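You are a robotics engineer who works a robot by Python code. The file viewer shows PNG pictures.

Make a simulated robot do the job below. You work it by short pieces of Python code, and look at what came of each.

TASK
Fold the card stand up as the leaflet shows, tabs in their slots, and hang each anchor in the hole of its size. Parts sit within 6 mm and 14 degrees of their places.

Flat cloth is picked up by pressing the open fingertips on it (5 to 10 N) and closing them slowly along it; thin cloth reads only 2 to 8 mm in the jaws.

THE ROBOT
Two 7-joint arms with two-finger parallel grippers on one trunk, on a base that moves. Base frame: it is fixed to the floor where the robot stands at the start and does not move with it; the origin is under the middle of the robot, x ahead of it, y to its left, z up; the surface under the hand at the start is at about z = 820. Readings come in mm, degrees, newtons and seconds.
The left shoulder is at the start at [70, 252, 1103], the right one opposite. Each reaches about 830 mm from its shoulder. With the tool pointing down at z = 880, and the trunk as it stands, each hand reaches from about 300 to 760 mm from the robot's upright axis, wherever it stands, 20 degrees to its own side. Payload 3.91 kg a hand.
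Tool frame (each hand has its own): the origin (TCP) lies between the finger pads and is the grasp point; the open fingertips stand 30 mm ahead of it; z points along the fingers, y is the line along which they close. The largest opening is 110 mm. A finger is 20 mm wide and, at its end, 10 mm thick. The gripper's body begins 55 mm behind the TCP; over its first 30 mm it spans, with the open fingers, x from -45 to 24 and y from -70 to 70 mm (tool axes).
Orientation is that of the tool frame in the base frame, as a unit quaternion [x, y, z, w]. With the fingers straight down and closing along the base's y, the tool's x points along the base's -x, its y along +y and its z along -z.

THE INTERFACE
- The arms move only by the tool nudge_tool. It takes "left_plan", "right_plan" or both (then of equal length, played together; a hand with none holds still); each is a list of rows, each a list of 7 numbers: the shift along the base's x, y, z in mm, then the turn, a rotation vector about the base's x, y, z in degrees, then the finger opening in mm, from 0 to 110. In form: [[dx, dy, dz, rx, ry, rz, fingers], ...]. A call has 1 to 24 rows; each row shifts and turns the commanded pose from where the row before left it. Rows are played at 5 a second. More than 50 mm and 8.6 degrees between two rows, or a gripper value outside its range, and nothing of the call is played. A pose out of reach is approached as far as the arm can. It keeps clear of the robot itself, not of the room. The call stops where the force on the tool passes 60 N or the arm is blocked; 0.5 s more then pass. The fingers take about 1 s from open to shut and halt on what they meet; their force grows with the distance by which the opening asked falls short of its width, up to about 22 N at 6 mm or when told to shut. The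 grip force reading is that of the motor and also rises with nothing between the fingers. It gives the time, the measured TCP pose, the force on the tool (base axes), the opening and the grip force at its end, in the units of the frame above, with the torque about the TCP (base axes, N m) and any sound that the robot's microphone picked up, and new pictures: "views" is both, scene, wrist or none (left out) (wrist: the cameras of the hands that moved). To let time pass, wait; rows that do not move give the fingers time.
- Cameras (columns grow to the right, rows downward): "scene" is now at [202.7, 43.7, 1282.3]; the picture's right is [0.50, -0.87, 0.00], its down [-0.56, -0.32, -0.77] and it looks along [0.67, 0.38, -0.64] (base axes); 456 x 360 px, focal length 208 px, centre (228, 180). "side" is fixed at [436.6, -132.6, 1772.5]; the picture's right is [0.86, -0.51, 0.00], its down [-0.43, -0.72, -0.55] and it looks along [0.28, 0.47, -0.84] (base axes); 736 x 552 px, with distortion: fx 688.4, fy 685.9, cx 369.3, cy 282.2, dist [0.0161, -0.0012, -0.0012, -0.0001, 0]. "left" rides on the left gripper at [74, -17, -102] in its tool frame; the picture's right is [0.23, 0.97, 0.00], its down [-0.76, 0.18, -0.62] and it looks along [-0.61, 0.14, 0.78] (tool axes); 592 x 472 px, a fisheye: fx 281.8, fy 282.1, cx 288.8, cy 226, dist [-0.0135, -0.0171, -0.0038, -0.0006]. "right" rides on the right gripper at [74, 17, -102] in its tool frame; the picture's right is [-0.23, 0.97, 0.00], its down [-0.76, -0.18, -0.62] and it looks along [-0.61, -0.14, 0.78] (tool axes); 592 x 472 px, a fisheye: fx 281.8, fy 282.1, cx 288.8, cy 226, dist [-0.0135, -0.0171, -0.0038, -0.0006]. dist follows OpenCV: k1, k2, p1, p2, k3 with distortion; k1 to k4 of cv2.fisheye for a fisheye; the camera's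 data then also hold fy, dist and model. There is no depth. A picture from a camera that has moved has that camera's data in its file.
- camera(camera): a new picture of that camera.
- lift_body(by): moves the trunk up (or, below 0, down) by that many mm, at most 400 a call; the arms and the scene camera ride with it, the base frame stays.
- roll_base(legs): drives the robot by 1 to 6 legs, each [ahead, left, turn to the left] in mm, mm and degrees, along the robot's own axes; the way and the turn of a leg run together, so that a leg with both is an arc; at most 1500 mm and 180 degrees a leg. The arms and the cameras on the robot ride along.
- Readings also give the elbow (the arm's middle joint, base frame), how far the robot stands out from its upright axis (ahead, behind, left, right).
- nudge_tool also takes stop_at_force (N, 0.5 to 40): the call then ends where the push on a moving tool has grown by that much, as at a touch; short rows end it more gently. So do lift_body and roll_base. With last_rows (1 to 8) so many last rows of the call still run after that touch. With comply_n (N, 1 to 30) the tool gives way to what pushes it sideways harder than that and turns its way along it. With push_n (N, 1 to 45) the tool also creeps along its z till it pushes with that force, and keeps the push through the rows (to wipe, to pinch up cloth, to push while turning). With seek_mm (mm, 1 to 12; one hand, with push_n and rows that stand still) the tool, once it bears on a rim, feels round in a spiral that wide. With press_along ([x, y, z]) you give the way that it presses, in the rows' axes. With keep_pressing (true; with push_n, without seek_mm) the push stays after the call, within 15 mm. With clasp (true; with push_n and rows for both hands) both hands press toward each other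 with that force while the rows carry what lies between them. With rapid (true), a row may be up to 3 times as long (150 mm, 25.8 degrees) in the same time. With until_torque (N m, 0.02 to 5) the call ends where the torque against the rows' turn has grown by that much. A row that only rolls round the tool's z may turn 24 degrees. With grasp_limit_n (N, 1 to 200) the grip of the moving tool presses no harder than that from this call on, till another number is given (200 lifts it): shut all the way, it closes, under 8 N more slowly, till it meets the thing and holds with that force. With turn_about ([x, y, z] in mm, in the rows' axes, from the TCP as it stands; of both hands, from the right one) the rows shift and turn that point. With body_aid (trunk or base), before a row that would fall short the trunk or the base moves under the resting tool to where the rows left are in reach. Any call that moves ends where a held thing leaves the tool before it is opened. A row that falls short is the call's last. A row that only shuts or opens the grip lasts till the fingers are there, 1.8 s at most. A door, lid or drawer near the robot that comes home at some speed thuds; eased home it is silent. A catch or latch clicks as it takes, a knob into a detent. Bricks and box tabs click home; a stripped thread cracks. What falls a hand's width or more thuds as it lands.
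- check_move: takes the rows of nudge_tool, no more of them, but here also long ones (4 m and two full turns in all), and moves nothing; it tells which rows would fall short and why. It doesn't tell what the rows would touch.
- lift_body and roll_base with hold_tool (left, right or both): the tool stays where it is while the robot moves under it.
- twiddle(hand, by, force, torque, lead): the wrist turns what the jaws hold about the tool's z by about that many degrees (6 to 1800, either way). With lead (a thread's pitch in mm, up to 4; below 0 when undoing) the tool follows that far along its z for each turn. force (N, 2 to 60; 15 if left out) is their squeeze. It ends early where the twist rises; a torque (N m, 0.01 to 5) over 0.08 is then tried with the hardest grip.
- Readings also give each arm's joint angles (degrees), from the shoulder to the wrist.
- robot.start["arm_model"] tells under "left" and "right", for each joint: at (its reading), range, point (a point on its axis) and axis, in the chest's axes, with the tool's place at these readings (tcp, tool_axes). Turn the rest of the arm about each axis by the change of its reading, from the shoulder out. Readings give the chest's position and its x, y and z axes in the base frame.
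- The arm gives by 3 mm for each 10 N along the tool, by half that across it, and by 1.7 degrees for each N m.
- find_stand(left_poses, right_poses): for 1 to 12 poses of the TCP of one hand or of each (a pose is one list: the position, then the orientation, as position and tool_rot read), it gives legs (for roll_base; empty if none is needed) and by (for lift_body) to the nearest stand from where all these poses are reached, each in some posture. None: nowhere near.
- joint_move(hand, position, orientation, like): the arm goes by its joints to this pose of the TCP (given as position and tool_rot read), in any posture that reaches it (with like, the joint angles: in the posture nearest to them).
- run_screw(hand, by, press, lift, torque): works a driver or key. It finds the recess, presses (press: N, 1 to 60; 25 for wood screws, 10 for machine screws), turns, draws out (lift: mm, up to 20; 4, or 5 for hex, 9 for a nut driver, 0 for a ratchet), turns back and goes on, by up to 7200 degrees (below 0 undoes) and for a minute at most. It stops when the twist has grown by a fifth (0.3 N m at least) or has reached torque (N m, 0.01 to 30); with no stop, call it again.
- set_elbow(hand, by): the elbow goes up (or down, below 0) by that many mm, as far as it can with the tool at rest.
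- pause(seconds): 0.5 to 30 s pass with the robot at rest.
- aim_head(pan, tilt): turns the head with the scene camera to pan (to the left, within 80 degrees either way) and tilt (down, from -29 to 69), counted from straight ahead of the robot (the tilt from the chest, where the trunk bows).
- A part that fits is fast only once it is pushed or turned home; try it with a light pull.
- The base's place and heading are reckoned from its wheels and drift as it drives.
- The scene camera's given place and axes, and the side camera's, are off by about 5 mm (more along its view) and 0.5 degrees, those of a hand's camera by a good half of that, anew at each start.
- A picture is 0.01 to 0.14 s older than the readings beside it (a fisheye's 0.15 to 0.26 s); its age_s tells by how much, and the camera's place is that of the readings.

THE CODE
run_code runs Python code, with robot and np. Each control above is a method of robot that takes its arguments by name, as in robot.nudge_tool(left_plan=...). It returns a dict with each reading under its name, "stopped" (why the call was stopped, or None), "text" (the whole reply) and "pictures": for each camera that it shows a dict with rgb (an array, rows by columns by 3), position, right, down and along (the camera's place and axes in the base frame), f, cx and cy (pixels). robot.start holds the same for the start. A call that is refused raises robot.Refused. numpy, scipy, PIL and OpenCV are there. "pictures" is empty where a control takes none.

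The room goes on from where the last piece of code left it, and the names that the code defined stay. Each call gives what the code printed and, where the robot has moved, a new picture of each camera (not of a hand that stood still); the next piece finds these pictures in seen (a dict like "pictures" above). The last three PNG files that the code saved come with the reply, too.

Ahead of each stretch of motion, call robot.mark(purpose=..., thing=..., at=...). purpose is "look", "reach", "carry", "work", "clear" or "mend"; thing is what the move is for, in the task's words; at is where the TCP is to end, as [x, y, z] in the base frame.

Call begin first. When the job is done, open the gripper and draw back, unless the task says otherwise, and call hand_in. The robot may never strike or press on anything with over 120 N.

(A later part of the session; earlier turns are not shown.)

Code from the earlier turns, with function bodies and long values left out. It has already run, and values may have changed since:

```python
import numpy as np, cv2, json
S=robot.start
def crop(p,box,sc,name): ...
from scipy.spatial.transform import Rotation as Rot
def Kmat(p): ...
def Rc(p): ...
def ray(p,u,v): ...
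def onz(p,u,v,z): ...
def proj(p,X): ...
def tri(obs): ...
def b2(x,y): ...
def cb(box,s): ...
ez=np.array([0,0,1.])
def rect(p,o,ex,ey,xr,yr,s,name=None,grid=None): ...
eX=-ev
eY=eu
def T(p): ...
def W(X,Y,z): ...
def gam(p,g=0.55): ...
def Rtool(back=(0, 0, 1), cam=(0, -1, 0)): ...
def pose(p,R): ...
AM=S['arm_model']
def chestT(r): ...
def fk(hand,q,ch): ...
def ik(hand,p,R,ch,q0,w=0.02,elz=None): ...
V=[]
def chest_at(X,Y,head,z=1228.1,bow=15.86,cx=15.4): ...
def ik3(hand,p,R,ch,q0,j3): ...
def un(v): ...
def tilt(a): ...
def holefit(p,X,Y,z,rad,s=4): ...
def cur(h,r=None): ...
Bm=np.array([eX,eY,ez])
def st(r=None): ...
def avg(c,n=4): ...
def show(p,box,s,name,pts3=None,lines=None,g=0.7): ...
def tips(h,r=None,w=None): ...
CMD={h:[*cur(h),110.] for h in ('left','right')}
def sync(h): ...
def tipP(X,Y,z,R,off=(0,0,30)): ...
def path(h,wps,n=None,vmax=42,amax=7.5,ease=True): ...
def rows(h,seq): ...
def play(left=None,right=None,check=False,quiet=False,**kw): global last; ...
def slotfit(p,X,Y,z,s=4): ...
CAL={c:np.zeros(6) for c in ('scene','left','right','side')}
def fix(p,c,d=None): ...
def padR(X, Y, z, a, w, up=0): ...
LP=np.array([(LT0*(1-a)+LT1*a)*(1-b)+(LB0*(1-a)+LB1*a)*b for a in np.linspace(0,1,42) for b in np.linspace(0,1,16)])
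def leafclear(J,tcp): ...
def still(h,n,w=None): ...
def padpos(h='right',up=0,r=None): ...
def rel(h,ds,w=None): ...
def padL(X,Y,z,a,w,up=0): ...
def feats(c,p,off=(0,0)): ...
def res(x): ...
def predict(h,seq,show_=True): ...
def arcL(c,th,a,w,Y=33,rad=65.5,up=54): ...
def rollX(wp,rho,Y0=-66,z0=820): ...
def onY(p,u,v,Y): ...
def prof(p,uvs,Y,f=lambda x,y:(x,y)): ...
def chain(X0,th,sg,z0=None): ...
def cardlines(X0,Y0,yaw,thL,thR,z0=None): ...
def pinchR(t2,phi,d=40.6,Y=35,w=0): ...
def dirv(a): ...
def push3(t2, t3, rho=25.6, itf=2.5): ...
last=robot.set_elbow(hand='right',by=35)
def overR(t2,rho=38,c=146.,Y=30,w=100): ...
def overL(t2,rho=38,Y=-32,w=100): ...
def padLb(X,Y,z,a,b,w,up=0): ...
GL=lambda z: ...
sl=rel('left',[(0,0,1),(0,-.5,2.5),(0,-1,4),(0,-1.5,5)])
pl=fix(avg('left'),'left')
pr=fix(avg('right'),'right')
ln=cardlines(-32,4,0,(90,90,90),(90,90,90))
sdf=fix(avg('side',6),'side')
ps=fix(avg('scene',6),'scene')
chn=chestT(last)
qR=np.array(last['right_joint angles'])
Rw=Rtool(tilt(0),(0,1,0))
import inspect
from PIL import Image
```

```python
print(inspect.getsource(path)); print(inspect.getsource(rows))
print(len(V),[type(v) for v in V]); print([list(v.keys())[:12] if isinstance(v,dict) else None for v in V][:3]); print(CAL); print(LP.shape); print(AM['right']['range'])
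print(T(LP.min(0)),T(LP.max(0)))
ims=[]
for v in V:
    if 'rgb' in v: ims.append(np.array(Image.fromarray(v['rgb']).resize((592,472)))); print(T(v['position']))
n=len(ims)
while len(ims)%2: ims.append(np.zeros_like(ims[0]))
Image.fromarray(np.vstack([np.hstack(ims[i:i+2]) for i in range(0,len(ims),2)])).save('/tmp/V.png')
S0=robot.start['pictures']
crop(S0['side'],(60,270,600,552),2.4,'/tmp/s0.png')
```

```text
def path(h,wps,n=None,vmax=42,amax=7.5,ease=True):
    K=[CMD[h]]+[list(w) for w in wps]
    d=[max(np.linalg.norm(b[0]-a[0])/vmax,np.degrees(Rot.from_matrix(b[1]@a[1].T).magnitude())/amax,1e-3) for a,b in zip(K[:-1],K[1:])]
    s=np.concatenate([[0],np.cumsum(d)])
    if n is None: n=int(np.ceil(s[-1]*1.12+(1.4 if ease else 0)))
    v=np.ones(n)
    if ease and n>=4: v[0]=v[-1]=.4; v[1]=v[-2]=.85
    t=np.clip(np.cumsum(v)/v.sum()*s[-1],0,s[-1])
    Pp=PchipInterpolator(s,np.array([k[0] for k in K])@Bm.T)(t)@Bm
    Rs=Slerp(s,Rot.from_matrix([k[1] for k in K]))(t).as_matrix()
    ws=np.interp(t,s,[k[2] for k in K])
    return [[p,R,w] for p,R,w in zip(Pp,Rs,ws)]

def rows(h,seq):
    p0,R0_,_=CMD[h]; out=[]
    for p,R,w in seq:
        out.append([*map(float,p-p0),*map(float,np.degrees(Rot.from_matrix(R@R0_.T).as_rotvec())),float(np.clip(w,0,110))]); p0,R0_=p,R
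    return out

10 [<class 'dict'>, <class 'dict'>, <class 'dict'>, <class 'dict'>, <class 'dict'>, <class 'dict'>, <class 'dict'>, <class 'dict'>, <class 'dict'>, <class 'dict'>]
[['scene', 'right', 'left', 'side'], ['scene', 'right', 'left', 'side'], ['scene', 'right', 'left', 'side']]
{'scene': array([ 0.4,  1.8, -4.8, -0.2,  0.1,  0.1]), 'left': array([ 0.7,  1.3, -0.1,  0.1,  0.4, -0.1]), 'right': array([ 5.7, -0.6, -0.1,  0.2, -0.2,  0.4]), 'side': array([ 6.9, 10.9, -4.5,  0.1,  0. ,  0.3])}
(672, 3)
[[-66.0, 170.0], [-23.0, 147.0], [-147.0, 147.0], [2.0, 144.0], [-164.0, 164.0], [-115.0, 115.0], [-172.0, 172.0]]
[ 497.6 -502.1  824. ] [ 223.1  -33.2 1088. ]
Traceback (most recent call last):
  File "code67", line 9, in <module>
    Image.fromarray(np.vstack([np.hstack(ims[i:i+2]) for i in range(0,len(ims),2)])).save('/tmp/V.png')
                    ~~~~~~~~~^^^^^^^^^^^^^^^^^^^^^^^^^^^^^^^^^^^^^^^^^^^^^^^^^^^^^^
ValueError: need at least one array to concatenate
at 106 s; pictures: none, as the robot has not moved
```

```python
S0=robot.start['pictures']
crop(S0['side'],(60,270,600,552),2.4,'/tmp/s0.png')
ims=[np.array(Image.fromarray(V[0][c]['rgb']).resize((592,472))) for c in ['scene','right','left','side']]
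Image.fromarray(np.vstack([np.hstack(ims[:2]),np.hstack(ims[2:])])).save('/tmp/V0.png')
ims=[]
for v in V:
    print({c:T(v[c]['position']).round(0).tolist() for c in v if c!='side'})
    ims.append(np.array(Image.fromarray(v['right']['rgb']).resize((394,314))) if 'right' in v else np.zeros((314,394,3),np.uint8))
ims+= [np.zeros_like(ims[0])]*2
Image.fromarray(np.vstack([np.hstack(ims[i:i+4]) for i in range(0,12,4)])).save('/tmp/V.png')
```

```text
{'scene': [403.0, -535.0, 1282.0], 'right': [486.0, -369.0, 1226.0], 'left': [178.0, -385.0, 1270.0]}
{'scene': [412.0, -622.0, 1382.0], 'right': [487.0, -367.0, 1334.0], 'left': [179.0, -383.0, 1380.0]}
{'scene': [412.0, -624.0, 1382.0], 'right': [487.0, -369.0, 1335.0], 'left': [314.0, -261.0, 1317.0]}
{'scene': [42.0, -462.0, 1382.0], 'right': [7.0, -199.0, 1334.0], 'left': [-193.0, -172.0, 1317.0]}
{'scene': [34.0, -405.0, 1382.0], 'right': [-1.0, -142.0, 1337.0], 'left': [-201.0, -113.0, 1318.0]}
{'scene': [33.0, -404.0, 1382.0], 'right': [274.0, 71.0, 1048.0], 'left': [-202.0, -114.0, 1318.0]}
{'scene': [33.0, -403.0, 1382.0], 'right': [274.0, 72.0, 1047.0], 'left': [28.0, -74.0, 996.0]}
{'scene': [33.0, -403.0, 1382.0], 'right': [281.0, 73.0, 967.0], 'left': [84.0, -74.0, 947.0]}
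{'scene': [33.0, -404.0, 1382.0], 'right': [281.0, 72.0, 955.0], 'left': [82.0, -72.0, 935.0]}
{'scene': [33.0, -403.0, 1382.0], 'right': [294.0, 113.0, 965.0], 'left': [-362.0, -54.0, 961.0]}
at 106 s; pictures: s0.png, V0.png, V.png
```

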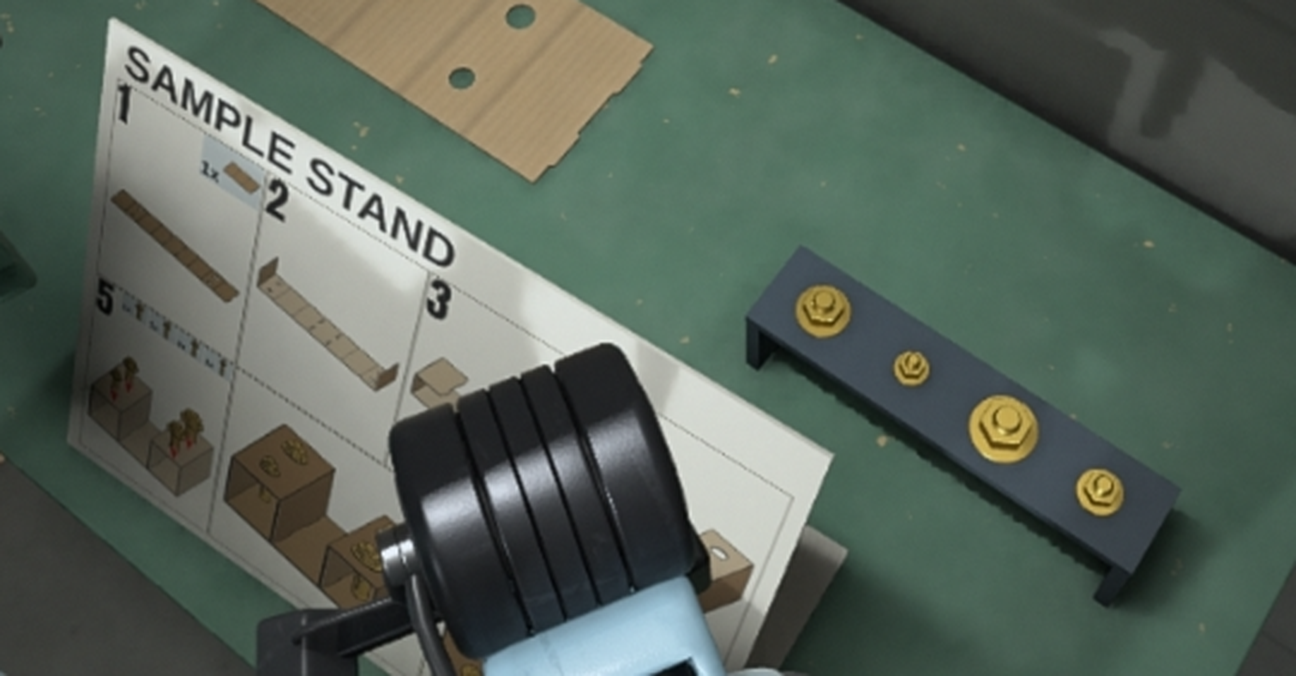

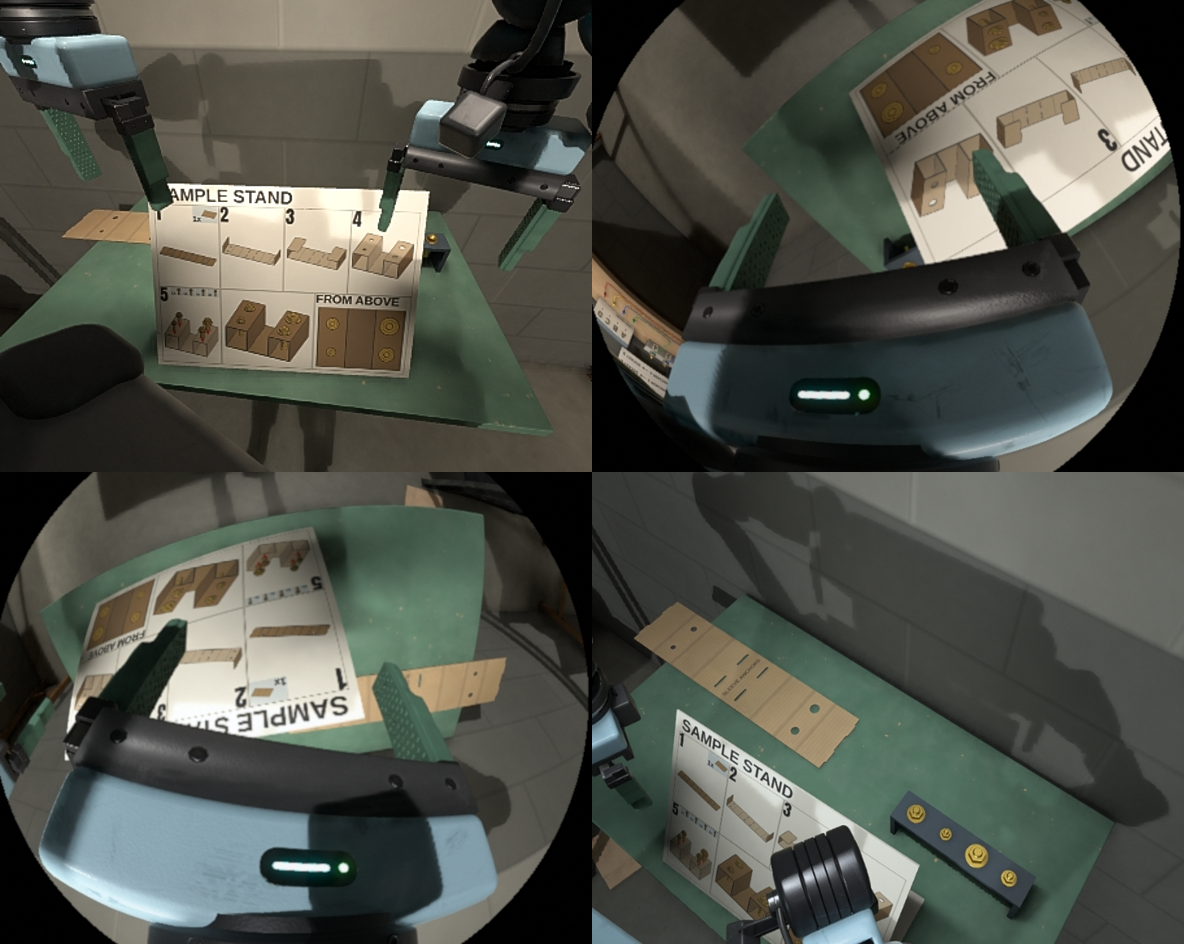

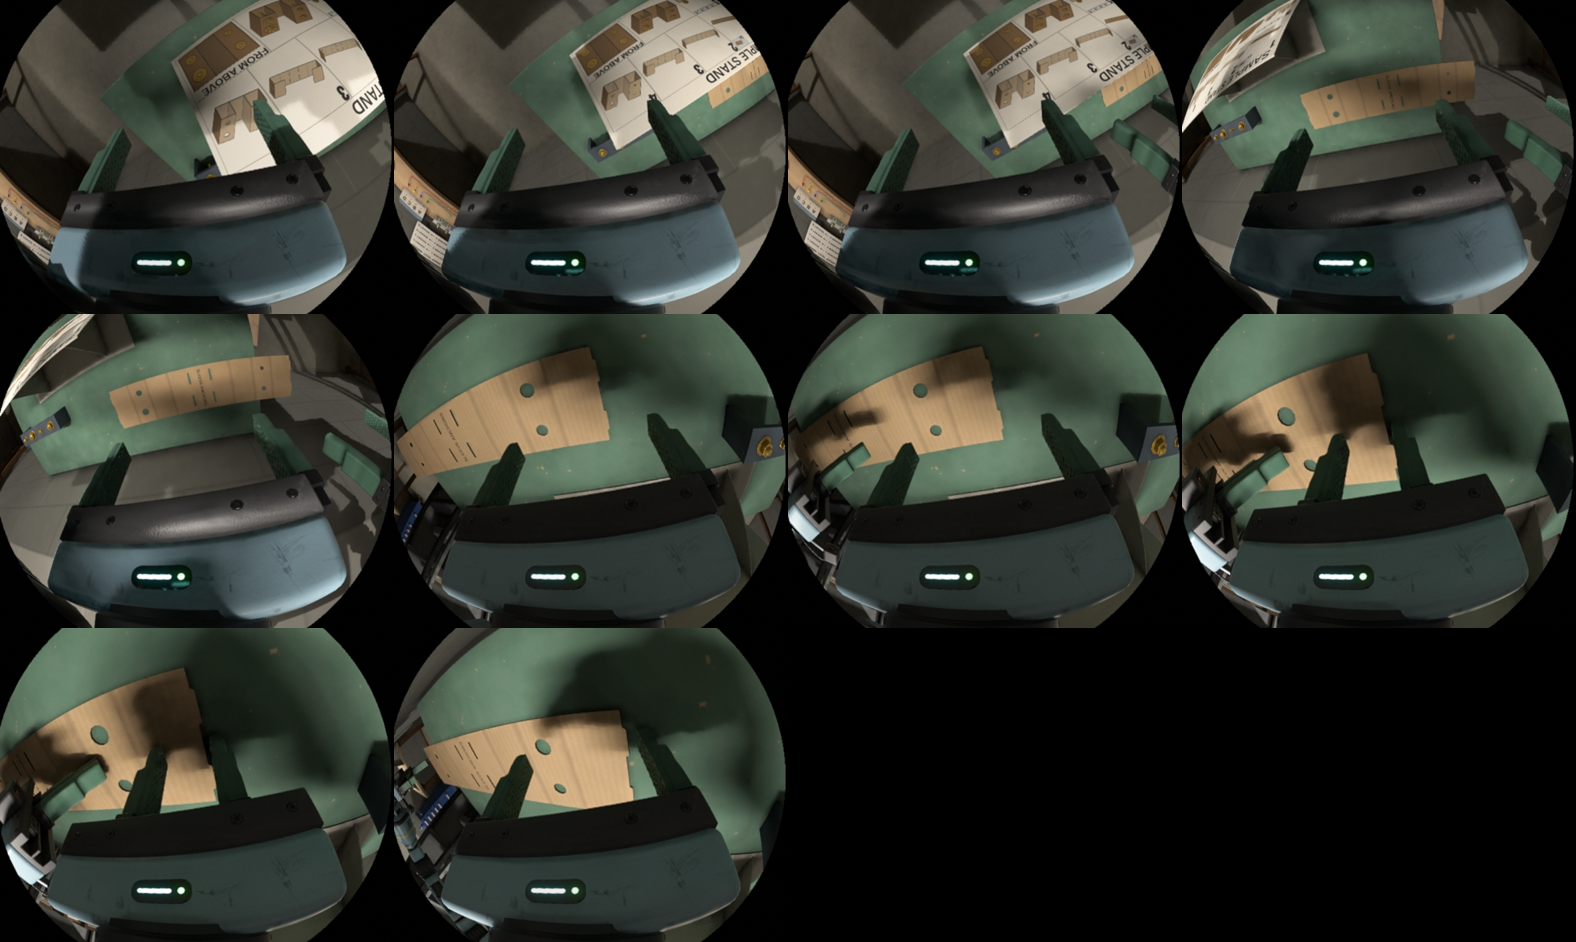

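```python
ch0=chestT(last); q0=np.array(last['right_joint angles'],float)
off=fk('right',q0,ch0)[0]-cur('right')[0]; print('off',Bm@off)
def Rt(a,yaw=0):
    return Rot.from_rotvec(ez*np.radians(yaw)).as_matrix()@Rtool((0,np.sin(np.radians(a)),np.cos(np.radians(a))),(0,1,0))
for dz,dY,dX in ((0,0,0),(37,0,0),(0,60,0),(37,60,0),(37,100,0),(0,100,0)):
    ch=(ch0[0]+dz*ez+dY*eY+dX*eX,ch0[1])
    for a in (0,8):
        o=[]
        for X in (483,542.5,602.5,662.5):
            R=Rt(a); p=tipP(X,-58,894,R)+off
            q,e,J=ik3('right',p,R,ch,q0,-124); o.append((leafclear(J,p),int(e),int(q[3])))
        h=[]
        for X0,Y0 in ((-30,2),(35,-15)):
          for sx,sy in ((-1,1),(1,-1)):
            R=Rt(a); p=tipP(X0+sx*56.5,Y0+31*sy,890,R)+off
            q,e,J=ik3('right',p,R,ch,q0,-124); h.append((min(leafclear(J,p)),int(e),int(q[3])))
        print(dz,dY,dX,'tilt',a,o,'holes',h)
crop(S0['scene'],(220,215,330,300),10,'/tmp/a.png')
crop(V[0]['right'],(250,10,410,160),7,'/tmp/b.png')
print(last['text'])
```

```text
off [ 1.  -0.8  0.5]
0 0 0 tilt 0 [([141, 8, 56], 0, 90), ([149, 4, 53], 0, 83), ([149, 10, 58], 0, 72), ([137, 29, 88], 0, 58)] holes [(30, 13, 27), (77, 0, 74), (65, 0, 49), (68, 0, 88)]
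0 0 0 tilt 8 [([123, 19, 82], 0, 82), ([127, 15, 78], 0, 74), ([123, 15, 83], 0, 63), ([104, 25, 108], 0, 47)] holes [(25, 28, 22), (83, 0, 65), (36, 0, 30), (79, 0, 79)]
37 0 0 tilt 0 [([152, 17, 56], 0, 88), ([158, 13, 53], 0, 80), ([157, 17, 58], 0, 69), ([143, 34, 88], 0, 55)] holes [(44, 17, 25), (80, 0, 71), (73, 0, 44), (71, 0, 85)]
37 0 0 tilt 8 [([135, 29, 82], 0, 80), ([137, 24, 78], 0, 71), ([132, 24, 83], 0, 60), ([110, 30, 108], 0, 42)] holes [(40, 32, 21), (90, 0, 61), (36, 0, 20), (82, 0, 76)]
0 60 0 tilt 0 [([135, 7, 56], 0, 104), ([147, 2, 53], 0, 97), ([152, 12, 58], 0, 87), ([147, 37, 88], 0, 75)] holes [(65, 0, 48), (99, 0, 90), (87, 0, 70), (87, 0, 102)]
0 60 0 tilt 8 [([117, 19, 82], 0, 97), ([126, 14, 78], 0, 90), ([128, 20, 83], 0, 80), ([121, 38, 108], 0, 67)] holes [(45, 0, 32), (93, 0, 82), (76, 0, 60), (97, 0, 95)]
37 60 0 tilt 0 [([147, 17, 56], 0, 101), ([158, 12, 53], 0, 94), ([161, 21, 58], 0, 84), ([156, 44, 88], 0, 72)] holes [(78, 0, 43), (105, 0, 87), (102, 0, 67), (89, 0, 99)]
37 60 0 tilt 8 [([131, 31, 82], 0, 95), ([138, 26, 78], 0, 87), ([139, 30, 83], 0, 77), ([131, 45, 108], 0, 64)] holes [(60, 4, 30), (109, 0, 79), (92, 0, 57), (106, 0, 92)]
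37 100 0 tilt 0 [([143, 16, 56], 0, 109), ([156, 11, 53], 0, 102), ([161, 21, 58], 0, 92), ([158, 46, 88], 0, 80)] holes [(96, 0, 59), (116, 0, 96), (110, 0, 78), (98, 0, 107)]
37 100 0 tilt 8 [([128, 31, 82], 0, 103), ([138, 25, 78], 0, 96), ([142, 32, 83], 0, 86), ([137, 50, 108], 0, 74)] holes [(85, 0, 47), (113, 0, 89), (103, 0, 70), (113, 0, 101)]
0 100 0 tilt 0 [([130, 5, 56], 0, 112), ([143, 0, 53], 0, 105), ([149, 12, 58], 0, 95), ([147, 38, 88], 0, 83)] holes [(79, 0, 62), (98, 0, 98), (91, 0, 81), (96, 0, 110)]
0 100 0 tilt 8 [([113, 17, 82], 0, 106), ([124, 12, 78], 0, 98), ([128, 21, 83], 0, 89), ([125, 41, 108], 0, 77)] holes [(68, 0, 52), (94, 0, 92), (84, 0, 73), (95, 0, 104)]
clock: 105.8
left_position: [459.2, 689.0, 881.8]
left_tool_rot: [-0.205, 0.966, 0.036, 0.151]
left_contact_force: [-0.8, 0.7, -0.4]
left_moment: [-0.02, -0.02, -0.03]
left_grip_width: 95.5
left_grasp_force: 0.1
left_joint angles: [103.1, 27.2, -115.2, 102.3, 61.8, -62.7, 86.5]
left_elbow: [221.4, 868.3, 1195.3]
right_position: [583.8, 621.3, 877.0]
right_tool_rot: [0.979, 0.205, -0.001, -0.001]
right_contact_force: [-0.1, -1.6, 4.2]
right_moment: [-0.1, -0.05, -0.02]
right_grip_width: 58.5
right_grasp_force: 4.4
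right_joint angles: [101.3, -7.9, -122.6, 41.7, -67.8, 65.9, 46.2]
right_elbow: [460.1, 364.4, 1181.1]
left joints allow a turn about the tool's z of: [270.0, -160.0]
trunk travel left (down, up): [-477.0, 37.0]
robot x, y, heading: [63.4, 379.6, 23.8]
stands out: [674.0, 280.0, 452.0, 314.0]
chest position: [72.5, 389.1, 1229.3]
chest axes: [[0.8807, 0.3886, -0.2707], [-0.4037, 0.9149, 0.0002], [0.2477, 0.1091, 0.9627]]
head pan, tilt: [0.0, 62.0]
at 106 s; pictures: a.png, b.png
```

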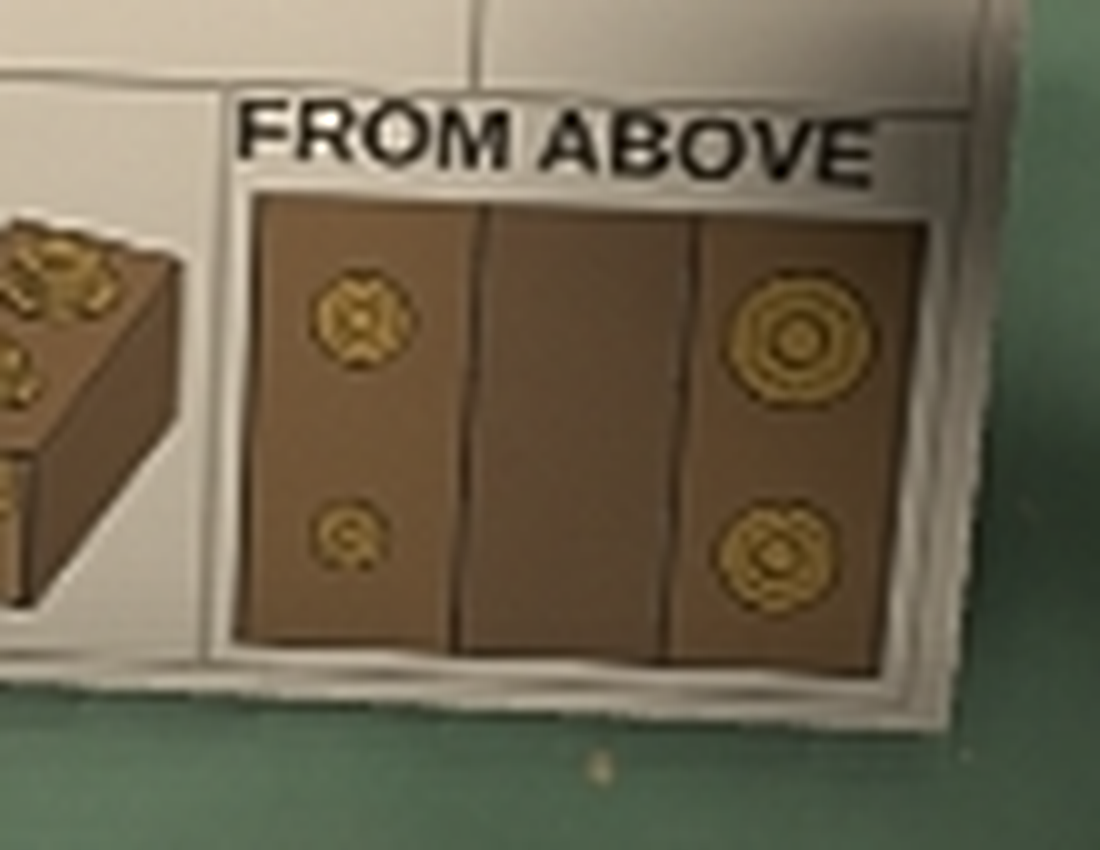

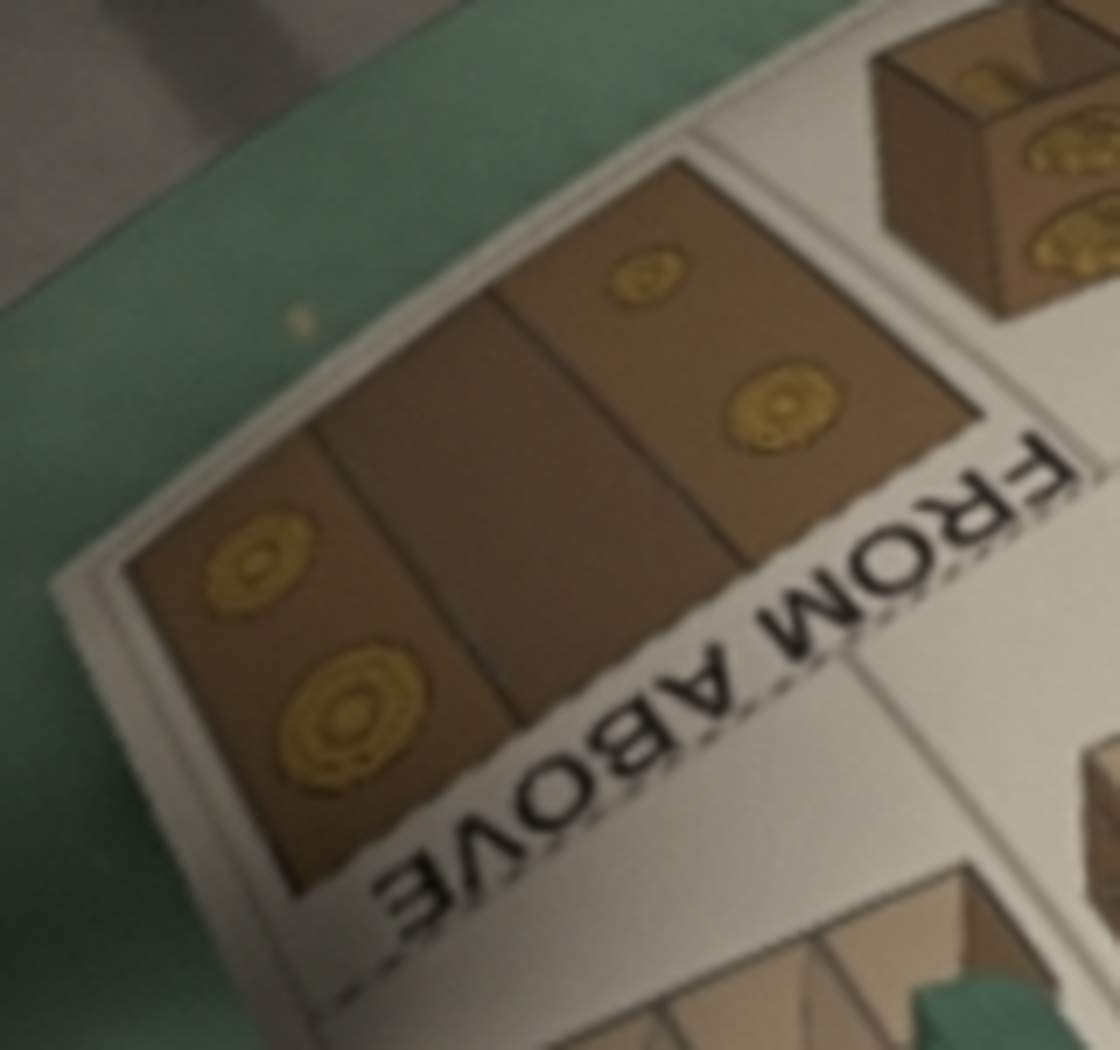

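```python
for k in ['chest position','chest axes','trunk travel left (down, up)','robot x, y, heading','stands out']:
    print(k,S.get(k),last.get(k))
for v in V[:5]:
    s=v['scene']; print(np.round(s['position'],1),np.round(s['along'],3))
for dz in (0,37):
  ch=(ch0[0]+dz*ez,ch0[1])
  for X in (483,542.5,602.5,662.5):
    R=Rt(0); p=tipP(X,-58,894,R)+off
    q,e,J=ik3('right',p,R,ch,q0,-124)
    ts=np.linspace(0,1,11); d=[int(np.linalg.norm(LP-(J[3]+(J[5]-J[3])*t),axis=1).min()) for t in ts]
    print(dz,X,q.round(0),'elbow',T(J[3]),'wrist',T(J[5]),d)
p,R,J=fk('right',q0,ch0)
ps=fix(avg('side',3),'side'); show(ps,(0,60,300,460),3,'/tmp/a.png',pts3=[J[3]+(J[5]-J[3])*t for t in np.linspace(0,1,11)],lines=[[J[1],J[3],J[5],p]])
pc=fix(avg('scene',3),'scene'); show(pc,(170,10,456,200),4,'/tmp/b.png',pts3=[J[3]+(J[5]-J[3])*t for t in np.linspace(0,1,11)],lines=[[J[1],J[3],J[5],p],[W(148,-206,1088),W(563,-181,1088)]])
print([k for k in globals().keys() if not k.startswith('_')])
```

```text
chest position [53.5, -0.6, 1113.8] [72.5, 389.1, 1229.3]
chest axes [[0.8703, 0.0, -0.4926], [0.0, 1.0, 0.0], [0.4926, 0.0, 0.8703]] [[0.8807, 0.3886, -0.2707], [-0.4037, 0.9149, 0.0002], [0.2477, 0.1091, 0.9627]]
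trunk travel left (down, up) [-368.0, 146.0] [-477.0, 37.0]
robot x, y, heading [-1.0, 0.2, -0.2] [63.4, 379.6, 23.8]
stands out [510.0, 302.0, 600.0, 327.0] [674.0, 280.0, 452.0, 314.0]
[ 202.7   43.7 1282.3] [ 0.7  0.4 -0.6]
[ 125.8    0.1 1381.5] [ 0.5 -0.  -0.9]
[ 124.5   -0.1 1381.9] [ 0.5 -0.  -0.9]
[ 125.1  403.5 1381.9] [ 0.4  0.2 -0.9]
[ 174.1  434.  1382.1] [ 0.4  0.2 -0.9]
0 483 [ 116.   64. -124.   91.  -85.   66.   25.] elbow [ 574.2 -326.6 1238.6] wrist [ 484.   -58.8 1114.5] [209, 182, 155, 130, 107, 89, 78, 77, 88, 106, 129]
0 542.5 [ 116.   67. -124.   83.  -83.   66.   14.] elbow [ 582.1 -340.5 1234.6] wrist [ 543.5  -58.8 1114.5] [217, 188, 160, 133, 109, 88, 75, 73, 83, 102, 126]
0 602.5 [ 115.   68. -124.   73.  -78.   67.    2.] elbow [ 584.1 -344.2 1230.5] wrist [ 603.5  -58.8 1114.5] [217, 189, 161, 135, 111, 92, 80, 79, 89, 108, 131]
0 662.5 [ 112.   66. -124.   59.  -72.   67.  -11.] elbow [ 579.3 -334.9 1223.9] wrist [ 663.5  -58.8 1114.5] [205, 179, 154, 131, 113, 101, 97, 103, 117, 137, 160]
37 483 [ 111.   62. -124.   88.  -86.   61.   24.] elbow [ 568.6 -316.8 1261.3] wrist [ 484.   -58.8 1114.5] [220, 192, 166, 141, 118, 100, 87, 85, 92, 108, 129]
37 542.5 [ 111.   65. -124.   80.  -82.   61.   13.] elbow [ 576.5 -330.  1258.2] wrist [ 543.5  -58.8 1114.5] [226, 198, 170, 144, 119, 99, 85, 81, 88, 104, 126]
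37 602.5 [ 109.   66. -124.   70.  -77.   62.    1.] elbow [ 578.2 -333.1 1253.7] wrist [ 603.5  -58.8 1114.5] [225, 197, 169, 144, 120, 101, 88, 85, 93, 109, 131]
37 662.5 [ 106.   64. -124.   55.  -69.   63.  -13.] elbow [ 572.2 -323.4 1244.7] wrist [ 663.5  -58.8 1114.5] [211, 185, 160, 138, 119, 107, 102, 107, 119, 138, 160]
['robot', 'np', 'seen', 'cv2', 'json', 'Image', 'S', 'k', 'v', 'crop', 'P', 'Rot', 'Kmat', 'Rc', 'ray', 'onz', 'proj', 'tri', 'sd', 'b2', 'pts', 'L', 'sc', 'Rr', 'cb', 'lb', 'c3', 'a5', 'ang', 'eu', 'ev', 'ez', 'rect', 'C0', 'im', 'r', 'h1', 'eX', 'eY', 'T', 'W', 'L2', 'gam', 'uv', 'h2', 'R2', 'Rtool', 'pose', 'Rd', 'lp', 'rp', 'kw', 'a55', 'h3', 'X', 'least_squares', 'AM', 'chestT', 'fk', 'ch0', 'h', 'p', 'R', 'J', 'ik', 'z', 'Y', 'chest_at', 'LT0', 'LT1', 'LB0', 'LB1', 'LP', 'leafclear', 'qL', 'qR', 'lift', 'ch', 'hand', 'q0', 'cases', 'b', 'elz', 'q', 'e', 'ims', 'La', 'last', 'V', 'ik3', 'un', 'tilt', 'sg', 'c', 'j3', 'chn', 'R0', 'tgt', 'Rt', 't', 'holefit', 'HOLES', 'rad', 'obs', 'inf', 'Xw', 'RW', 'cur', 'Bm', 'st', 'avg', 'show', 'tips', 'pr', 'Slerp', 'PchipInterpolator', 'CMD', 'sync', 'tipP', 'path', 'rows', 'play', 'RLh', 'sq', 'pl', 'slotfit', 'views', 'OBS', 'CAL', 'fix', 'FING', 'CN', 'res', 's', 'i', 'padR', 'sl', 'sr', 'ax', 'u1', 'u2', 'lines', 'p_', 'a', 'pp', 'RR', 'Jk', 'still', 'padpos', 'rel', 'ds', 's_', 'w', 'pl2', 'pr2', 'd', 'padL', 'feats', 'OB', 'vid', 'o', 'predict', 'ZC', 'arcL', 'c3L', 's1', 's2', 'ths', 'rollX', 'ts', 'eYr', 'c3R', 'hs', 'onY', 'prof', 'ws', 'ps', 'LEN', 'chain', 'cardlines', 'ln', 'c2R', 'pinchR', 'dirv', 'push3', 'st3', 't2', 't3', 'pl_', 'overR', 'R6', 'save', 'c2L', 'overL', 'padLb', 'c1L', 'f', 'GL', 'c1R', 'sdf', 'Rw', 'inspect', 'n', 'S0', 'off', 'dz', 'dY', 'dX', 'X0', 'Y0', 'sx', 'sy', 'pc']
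at 106 s; pictures: a.png, b.png
```

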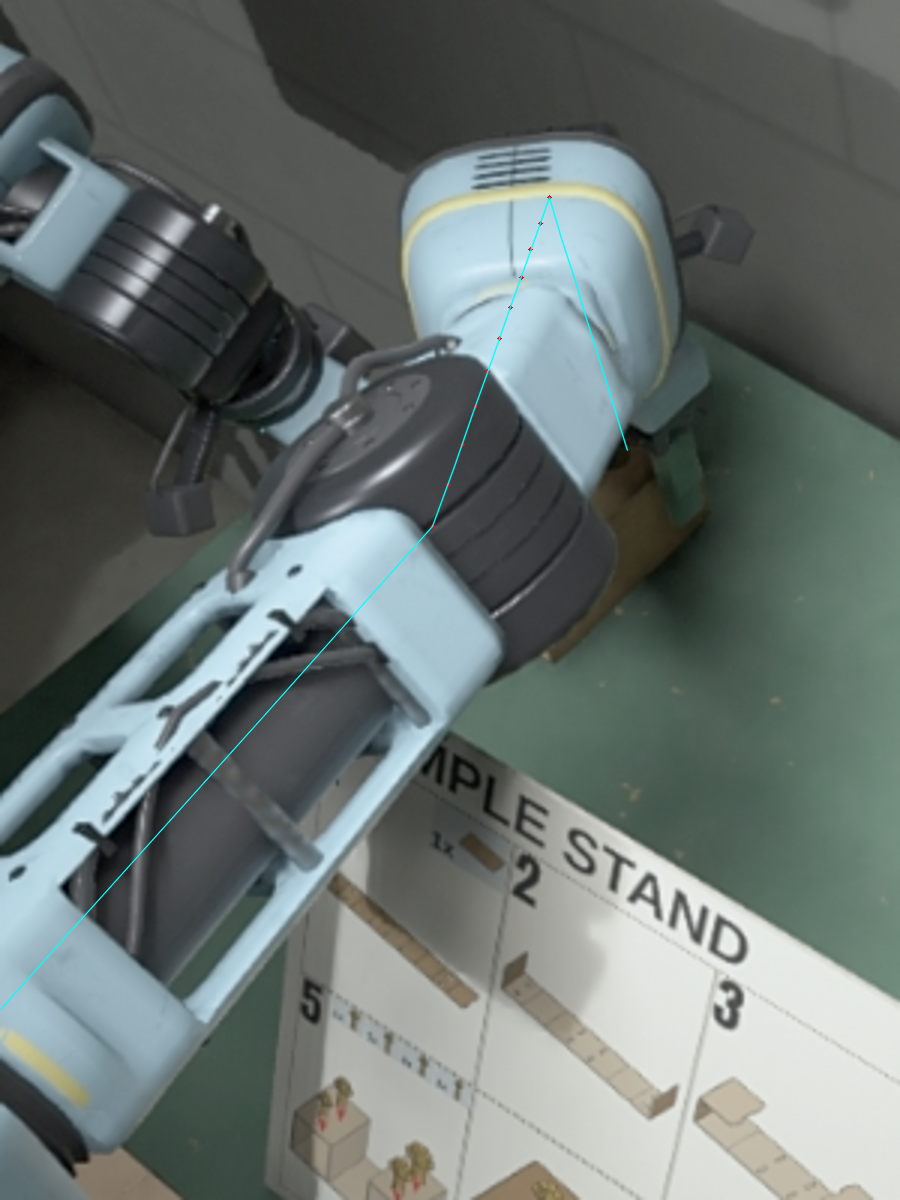

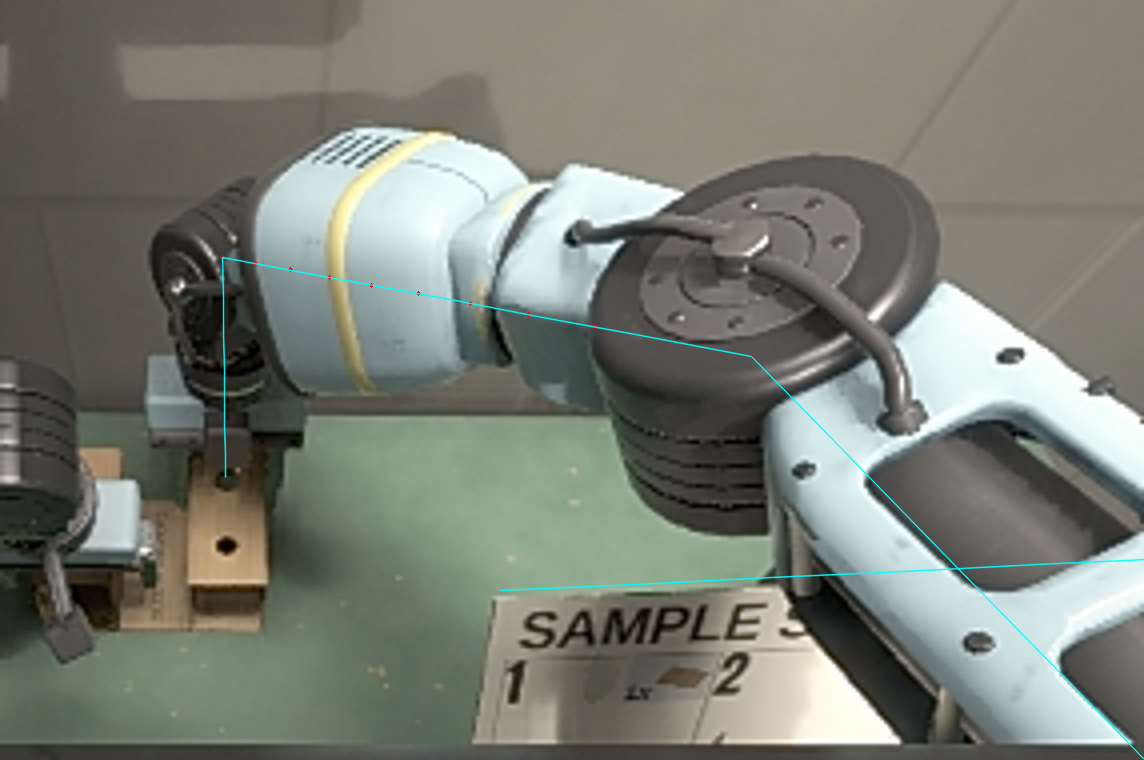

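```python
def predq(h,seq):
    ch=chestT(last); q=np.array(last[h+'_joint angles'],float); p0,R0_,_=fk(h,q,ch); off=p0-cur(h)[0]; out=[]
    for p,R,_ in seq:
        for it in range(3):
            pp,RR,J=fk(h,q,ch); e=np.r_[p+off-pp,np.degrees(Rot.from_matrix(R@RR.T).as_rotvec())]
            Jm=np.zeros((6,7))
            for i in range(7):
                dq=q.copy(); dq[i]+=.1; p2,R2,_=fk(h,dq,ch); Jm[:,i]=np.r_[p2-pp,np.degrees(Rot.from_matrix(R2@RR.T).as_rotvec())]/.1
            q=q+np.linalg.pinv(Jm)@e
        out.append((q.copy(),fk(h,q,ch)[2]))
    return out
def Rpark(az,t):
    d=np.array([np.cos(np.radians(az)),np.sin(np.radians(az)),0]); t=np.radians(t)
    return Rtool(-np.sin(t)*d+np.cos(t)*np.array([0,0,1]),-d)
sync('left'); pL,RL,_=CMD['left']
for az,t,tip in ((25,65,(-150,-45,935)),(15,65,(-140,-30,935)),(20,60,(-135,-35,925))):
    Rp=Rpark(az,t)
    sl=path('left',[[pL-62*RL[:,2],RL,96],[tipP(*tip,Rp),Rp,100]])
    o=predq('left',sl); print(az,t,len(sl),o[-1][0].round(0),'elbow',T(o[-1][1][3]),'wrist',T(o[-1][1][5]),'cam',T(sl[-1][0]+Rp@[74,-17,-102]))
    play(left=sl,check=True)
for p,R,w in sl: print(T(p+R@[0,55,30]),T(p+R@[0,-55,30]),T(p+R@[95,-17,-102]),T(p+R@[-45,70,-55]),T(p+R@[-45,-70,-55]))
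print(AM['left']['range'])
```

```text
25 65 15 [ 108.   60. -129.  106.   23.   18.   48.] elbow [-496.2 -314.  1212.7] wrist [-330.6 -130.9 1027.6] cam [-279.6 -124.2  923.7]
check: every row is in reach
15 65 17 [ 120.   45. -149.   96.   39.   36.   38.] elbow [-444.6 -255.4 1257.8] wrist [-332.4  -83.2 1027.6] cam [-281.4  -85.5  923.7]
check: every row is in reach
20 60 16 [ 120.   47. -147.  102.   41.   24.   37.] elbow [-450.9 -261.7 1260.2] wrist [-313.9 -101.8 1034.7] cam [-271.4 -102.7  926.9]
check: every row is in reach
[-141.4  -38.8  870.5] [-31.5 -37.7 869.7] [ -67.5 -169.   966.5] [-155.9  -22.1  965.4] [-15.9 -20.8 964.3]
[-141.2  -49.8  904.9] [-31.2 -48.8 904.1] [ -67.2 -180.  1000.9] [-155.6  -33.2  999.7] [-15.6 -31.9 998.7]
[-140.3  -49.   912. ] [-30.4 -53.1 913. ] [ -74.2 -184.9 1005.8] [-155.7  -34.1 1006.9] [ -15.8  -39.3 1008.3]
[-138.8  -42.6  910.8] [-29.8 -57.  915.3] [ -89.  -188.4  999.7] [-156.3  -30.9 1005.9] [ -17.7  -49.2 1011.6]
[-137.7  -36.4  910.1] [-30.7 -60.9 917.5] [-104.7 -190.3  992.9] [-157.6  -27.7 1005. ] [ -21.5  -59.  1014.4]
[-136.9  -30.3  909.8] [-32.9 -65.  919.4] [-121.2 -190.4  985.6] [-159.5  -24.4 1004.3] [ -27.3  -68.6 1016.5]
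[-136.5  -24.3  909.9] [-36.6 -69.  921.2] [-138.3 -188.7  977.8] [-162.   -21.  1003.8] [ -34.9  -77.8 1018.1]
[-136.5  -18.6  910.4] [-41.6 -72.8 922.7] [-155.8 -185.2  969.7] [-165.2  -17.4 1003.5] [ -44.3  -86.4 1019. ]
[-137.   -13.1  911.4] [-47.9 -76.4 923.9] [-173.6 -179.8  961.3] [-168.9  -13.7 1003.3] [ -55.5  -94.3 1019.3]
[-138.    -7.8  912.7] [-55.6 -79.7 924.9] [-191.5 -172.6  952.7] [-173.3   -9.9 1003.4] [ -68.4 -101.4 1018.9]
[-139.5   -2.7  914.4] [-64.5 -82.4 925.6] [-209.3 -163.6  944. ] [-178.3   -5.9 1003.6] [ -82.8 -107.4 1017.9]
[-141.7    2.1  916.4] [-74.8 -84.6 925.9] [-226.9 -152.8  935.4] [-183.9   -1.8 1004. ] [ -98.7 -112.2 1016.2]
[-144.6    6.8  918.7] [-86.2 -86.2 926. ] [-244.2 -140.3  926.9] [-190.2    2.6 1004.6] [-115.9 -115.7 1013.8]
[-148.2   11.3  921.4] [-98.8 -86.9 925.8] [-261.  -126.2  918.6] [-197.2    7.2 1005.3] [-134.4 -117.8 1010.9]
[-151.9   15.   923.8] [-110.4  -86.9  925.3] [-274.9 -112.9  911.8] [-203.7   11.3 1006.1] [-151.  -118.4 1008. ]
[-153.8   16.7  925. ] [-116.2  -86.7  925. ] [-281.2 -106.3  908.7] [-207.    13.3 1006.5] [-159.1 -118.3 1006.5]
[[-66.0, 170.0], [-23.0, 147.0], [-147.0, 147.0], [2.0, 144.0], [-164.0, 164.0], [-115.0, 115.0], [-172.0, 172.0]]
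at 106 s; pictures: scene, side
```

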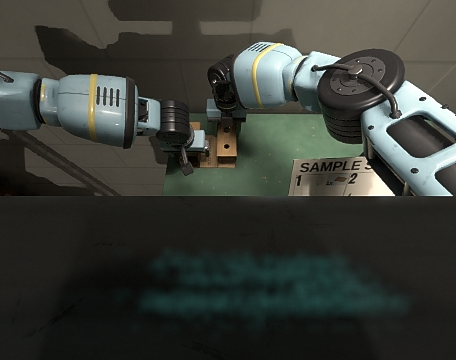

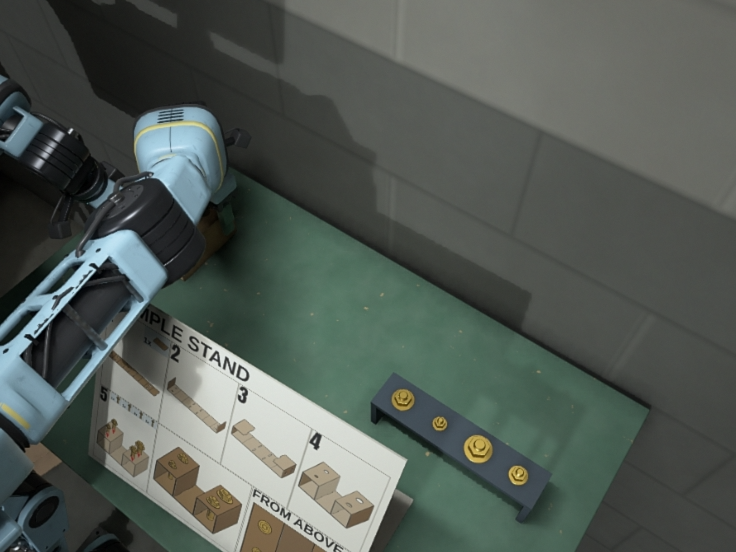

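```python
ims=[]
for p in (V[3]['scene'],V[4]['scene'],V[4]['left'],V[3]['left']):
    show(p,(0,0,p['rgb'].shape[1],p['rgb'].shape[0]),700/p['rgb'].shape[1],'/tmp/t.png',lines=[[W(-450,-260,0),W(-450,-260,400),W(-450,-260,800),W(-450,-260,1100)],[W(-450,-495,0),W(-450,-495,500),W(-450,-495,1000)]])
    ims.append(np.array(Image.open('/tmp/t.png').resize((700,555))))
Image.fromarray(np.vstack([np.hstack(ims[:2]),np.hstack(ims[2:])])).save('/tmp/t.png')
```

```text
at 106 s; pictures: t.png
```

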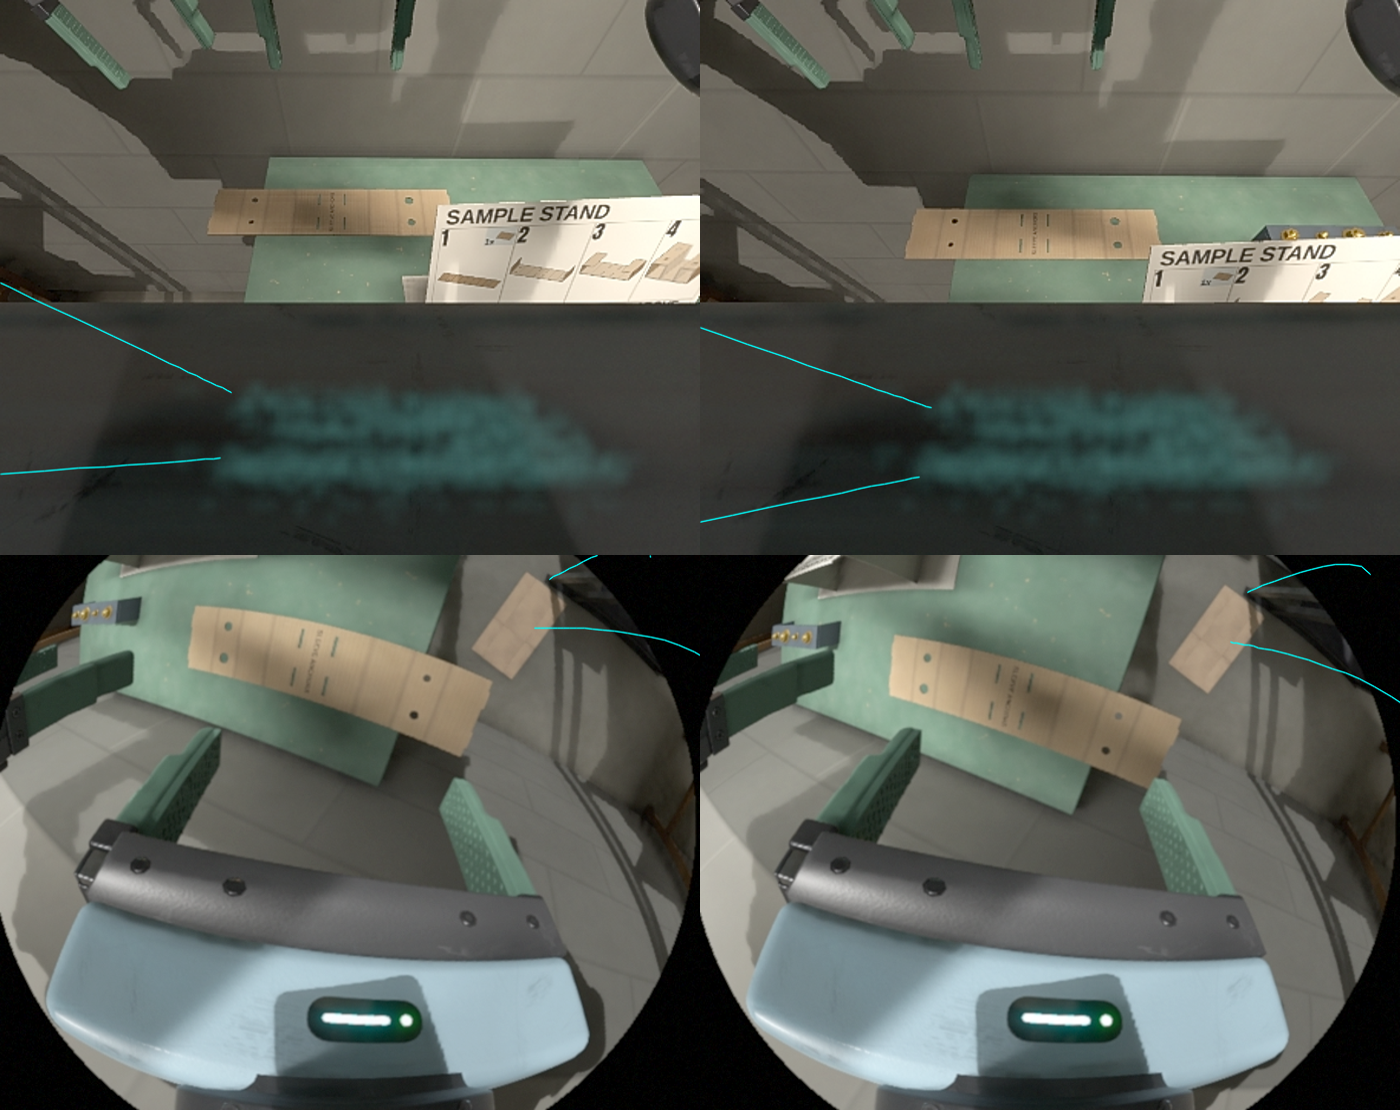

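```python
Rp=Rpark(6,62)
sl=path('left',[[pL-62*RL[:,2],RL,96],[tipP(-140,-40,928,Rp),Rp,96]])
pR,RR_,wR=CMD['right']
sr_=path('right',[[pR+3*ez+3*eX-1*eY,RR_,wR],[pR+3*ez+62*eX-19*eY,RR_,wR],[pR+1*ez+65*eX-20*eY,RR_,wR]],n=8)
sr=still('right',len(sl)-8)+sr_
print(len(sl)); predict('right',sr_); o=predq('left',sl); print(o[-1][0].round(0),T(o[-1][1][3]))
if play(left=sl,right=sr,check=True):
    robot.mark(purpose='clear',thing='card stand',at=list(map(float,sl[-1][0])))
    play(left=sl[:],quiet=True)
    robot.mark(purpose='carry',thing='card stand',at=list(map(float,sr_[-1][0])))
    if not last['stopped']: play(right=sr_)
    else: st()
```

```text
18
pred right leaf [32, 37, 42, 47, 51, 54, 56, 55] q end [ 106.    6. -124.   63.  -73.   60.   53.]
[ 125.   30. -167.   91.   50.   50.   31.] [-381.9 -215.8 1293.9]
check: every row is in reach
t 112.2 stopped None
L tcp [-167.1  -42.3  940.7] tip [-140.7  -39.7  926.7] back [-0.88  -0.089  0.466] F [-0.  -0.5  0.3] M [-0.01  0.    0.01] w 95.5 0.0 q [ 114.   48. -139.   91.   14.   40.   55.]
R tcp [ 91.   25.9 876.2] tip [ 90.9  25.9 846.2] back [0.004 0.001 1.   ] F [-0.3 -0.4 -0.1] M [ 0.03 -0.03  0.  ] w 58.4 4.1 q [ 107.    5. -127.   63.  -69.   59.   52.]
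R elbow [ 286.9 -161.2 1215.9] leaf [60, 62, 168] chest [72.6, 389.5, 1229.4]
  * right joints allow a turn about the tool's z of [120.0, -220.0]
at 112 s; pictures: scene, right, left, side
```

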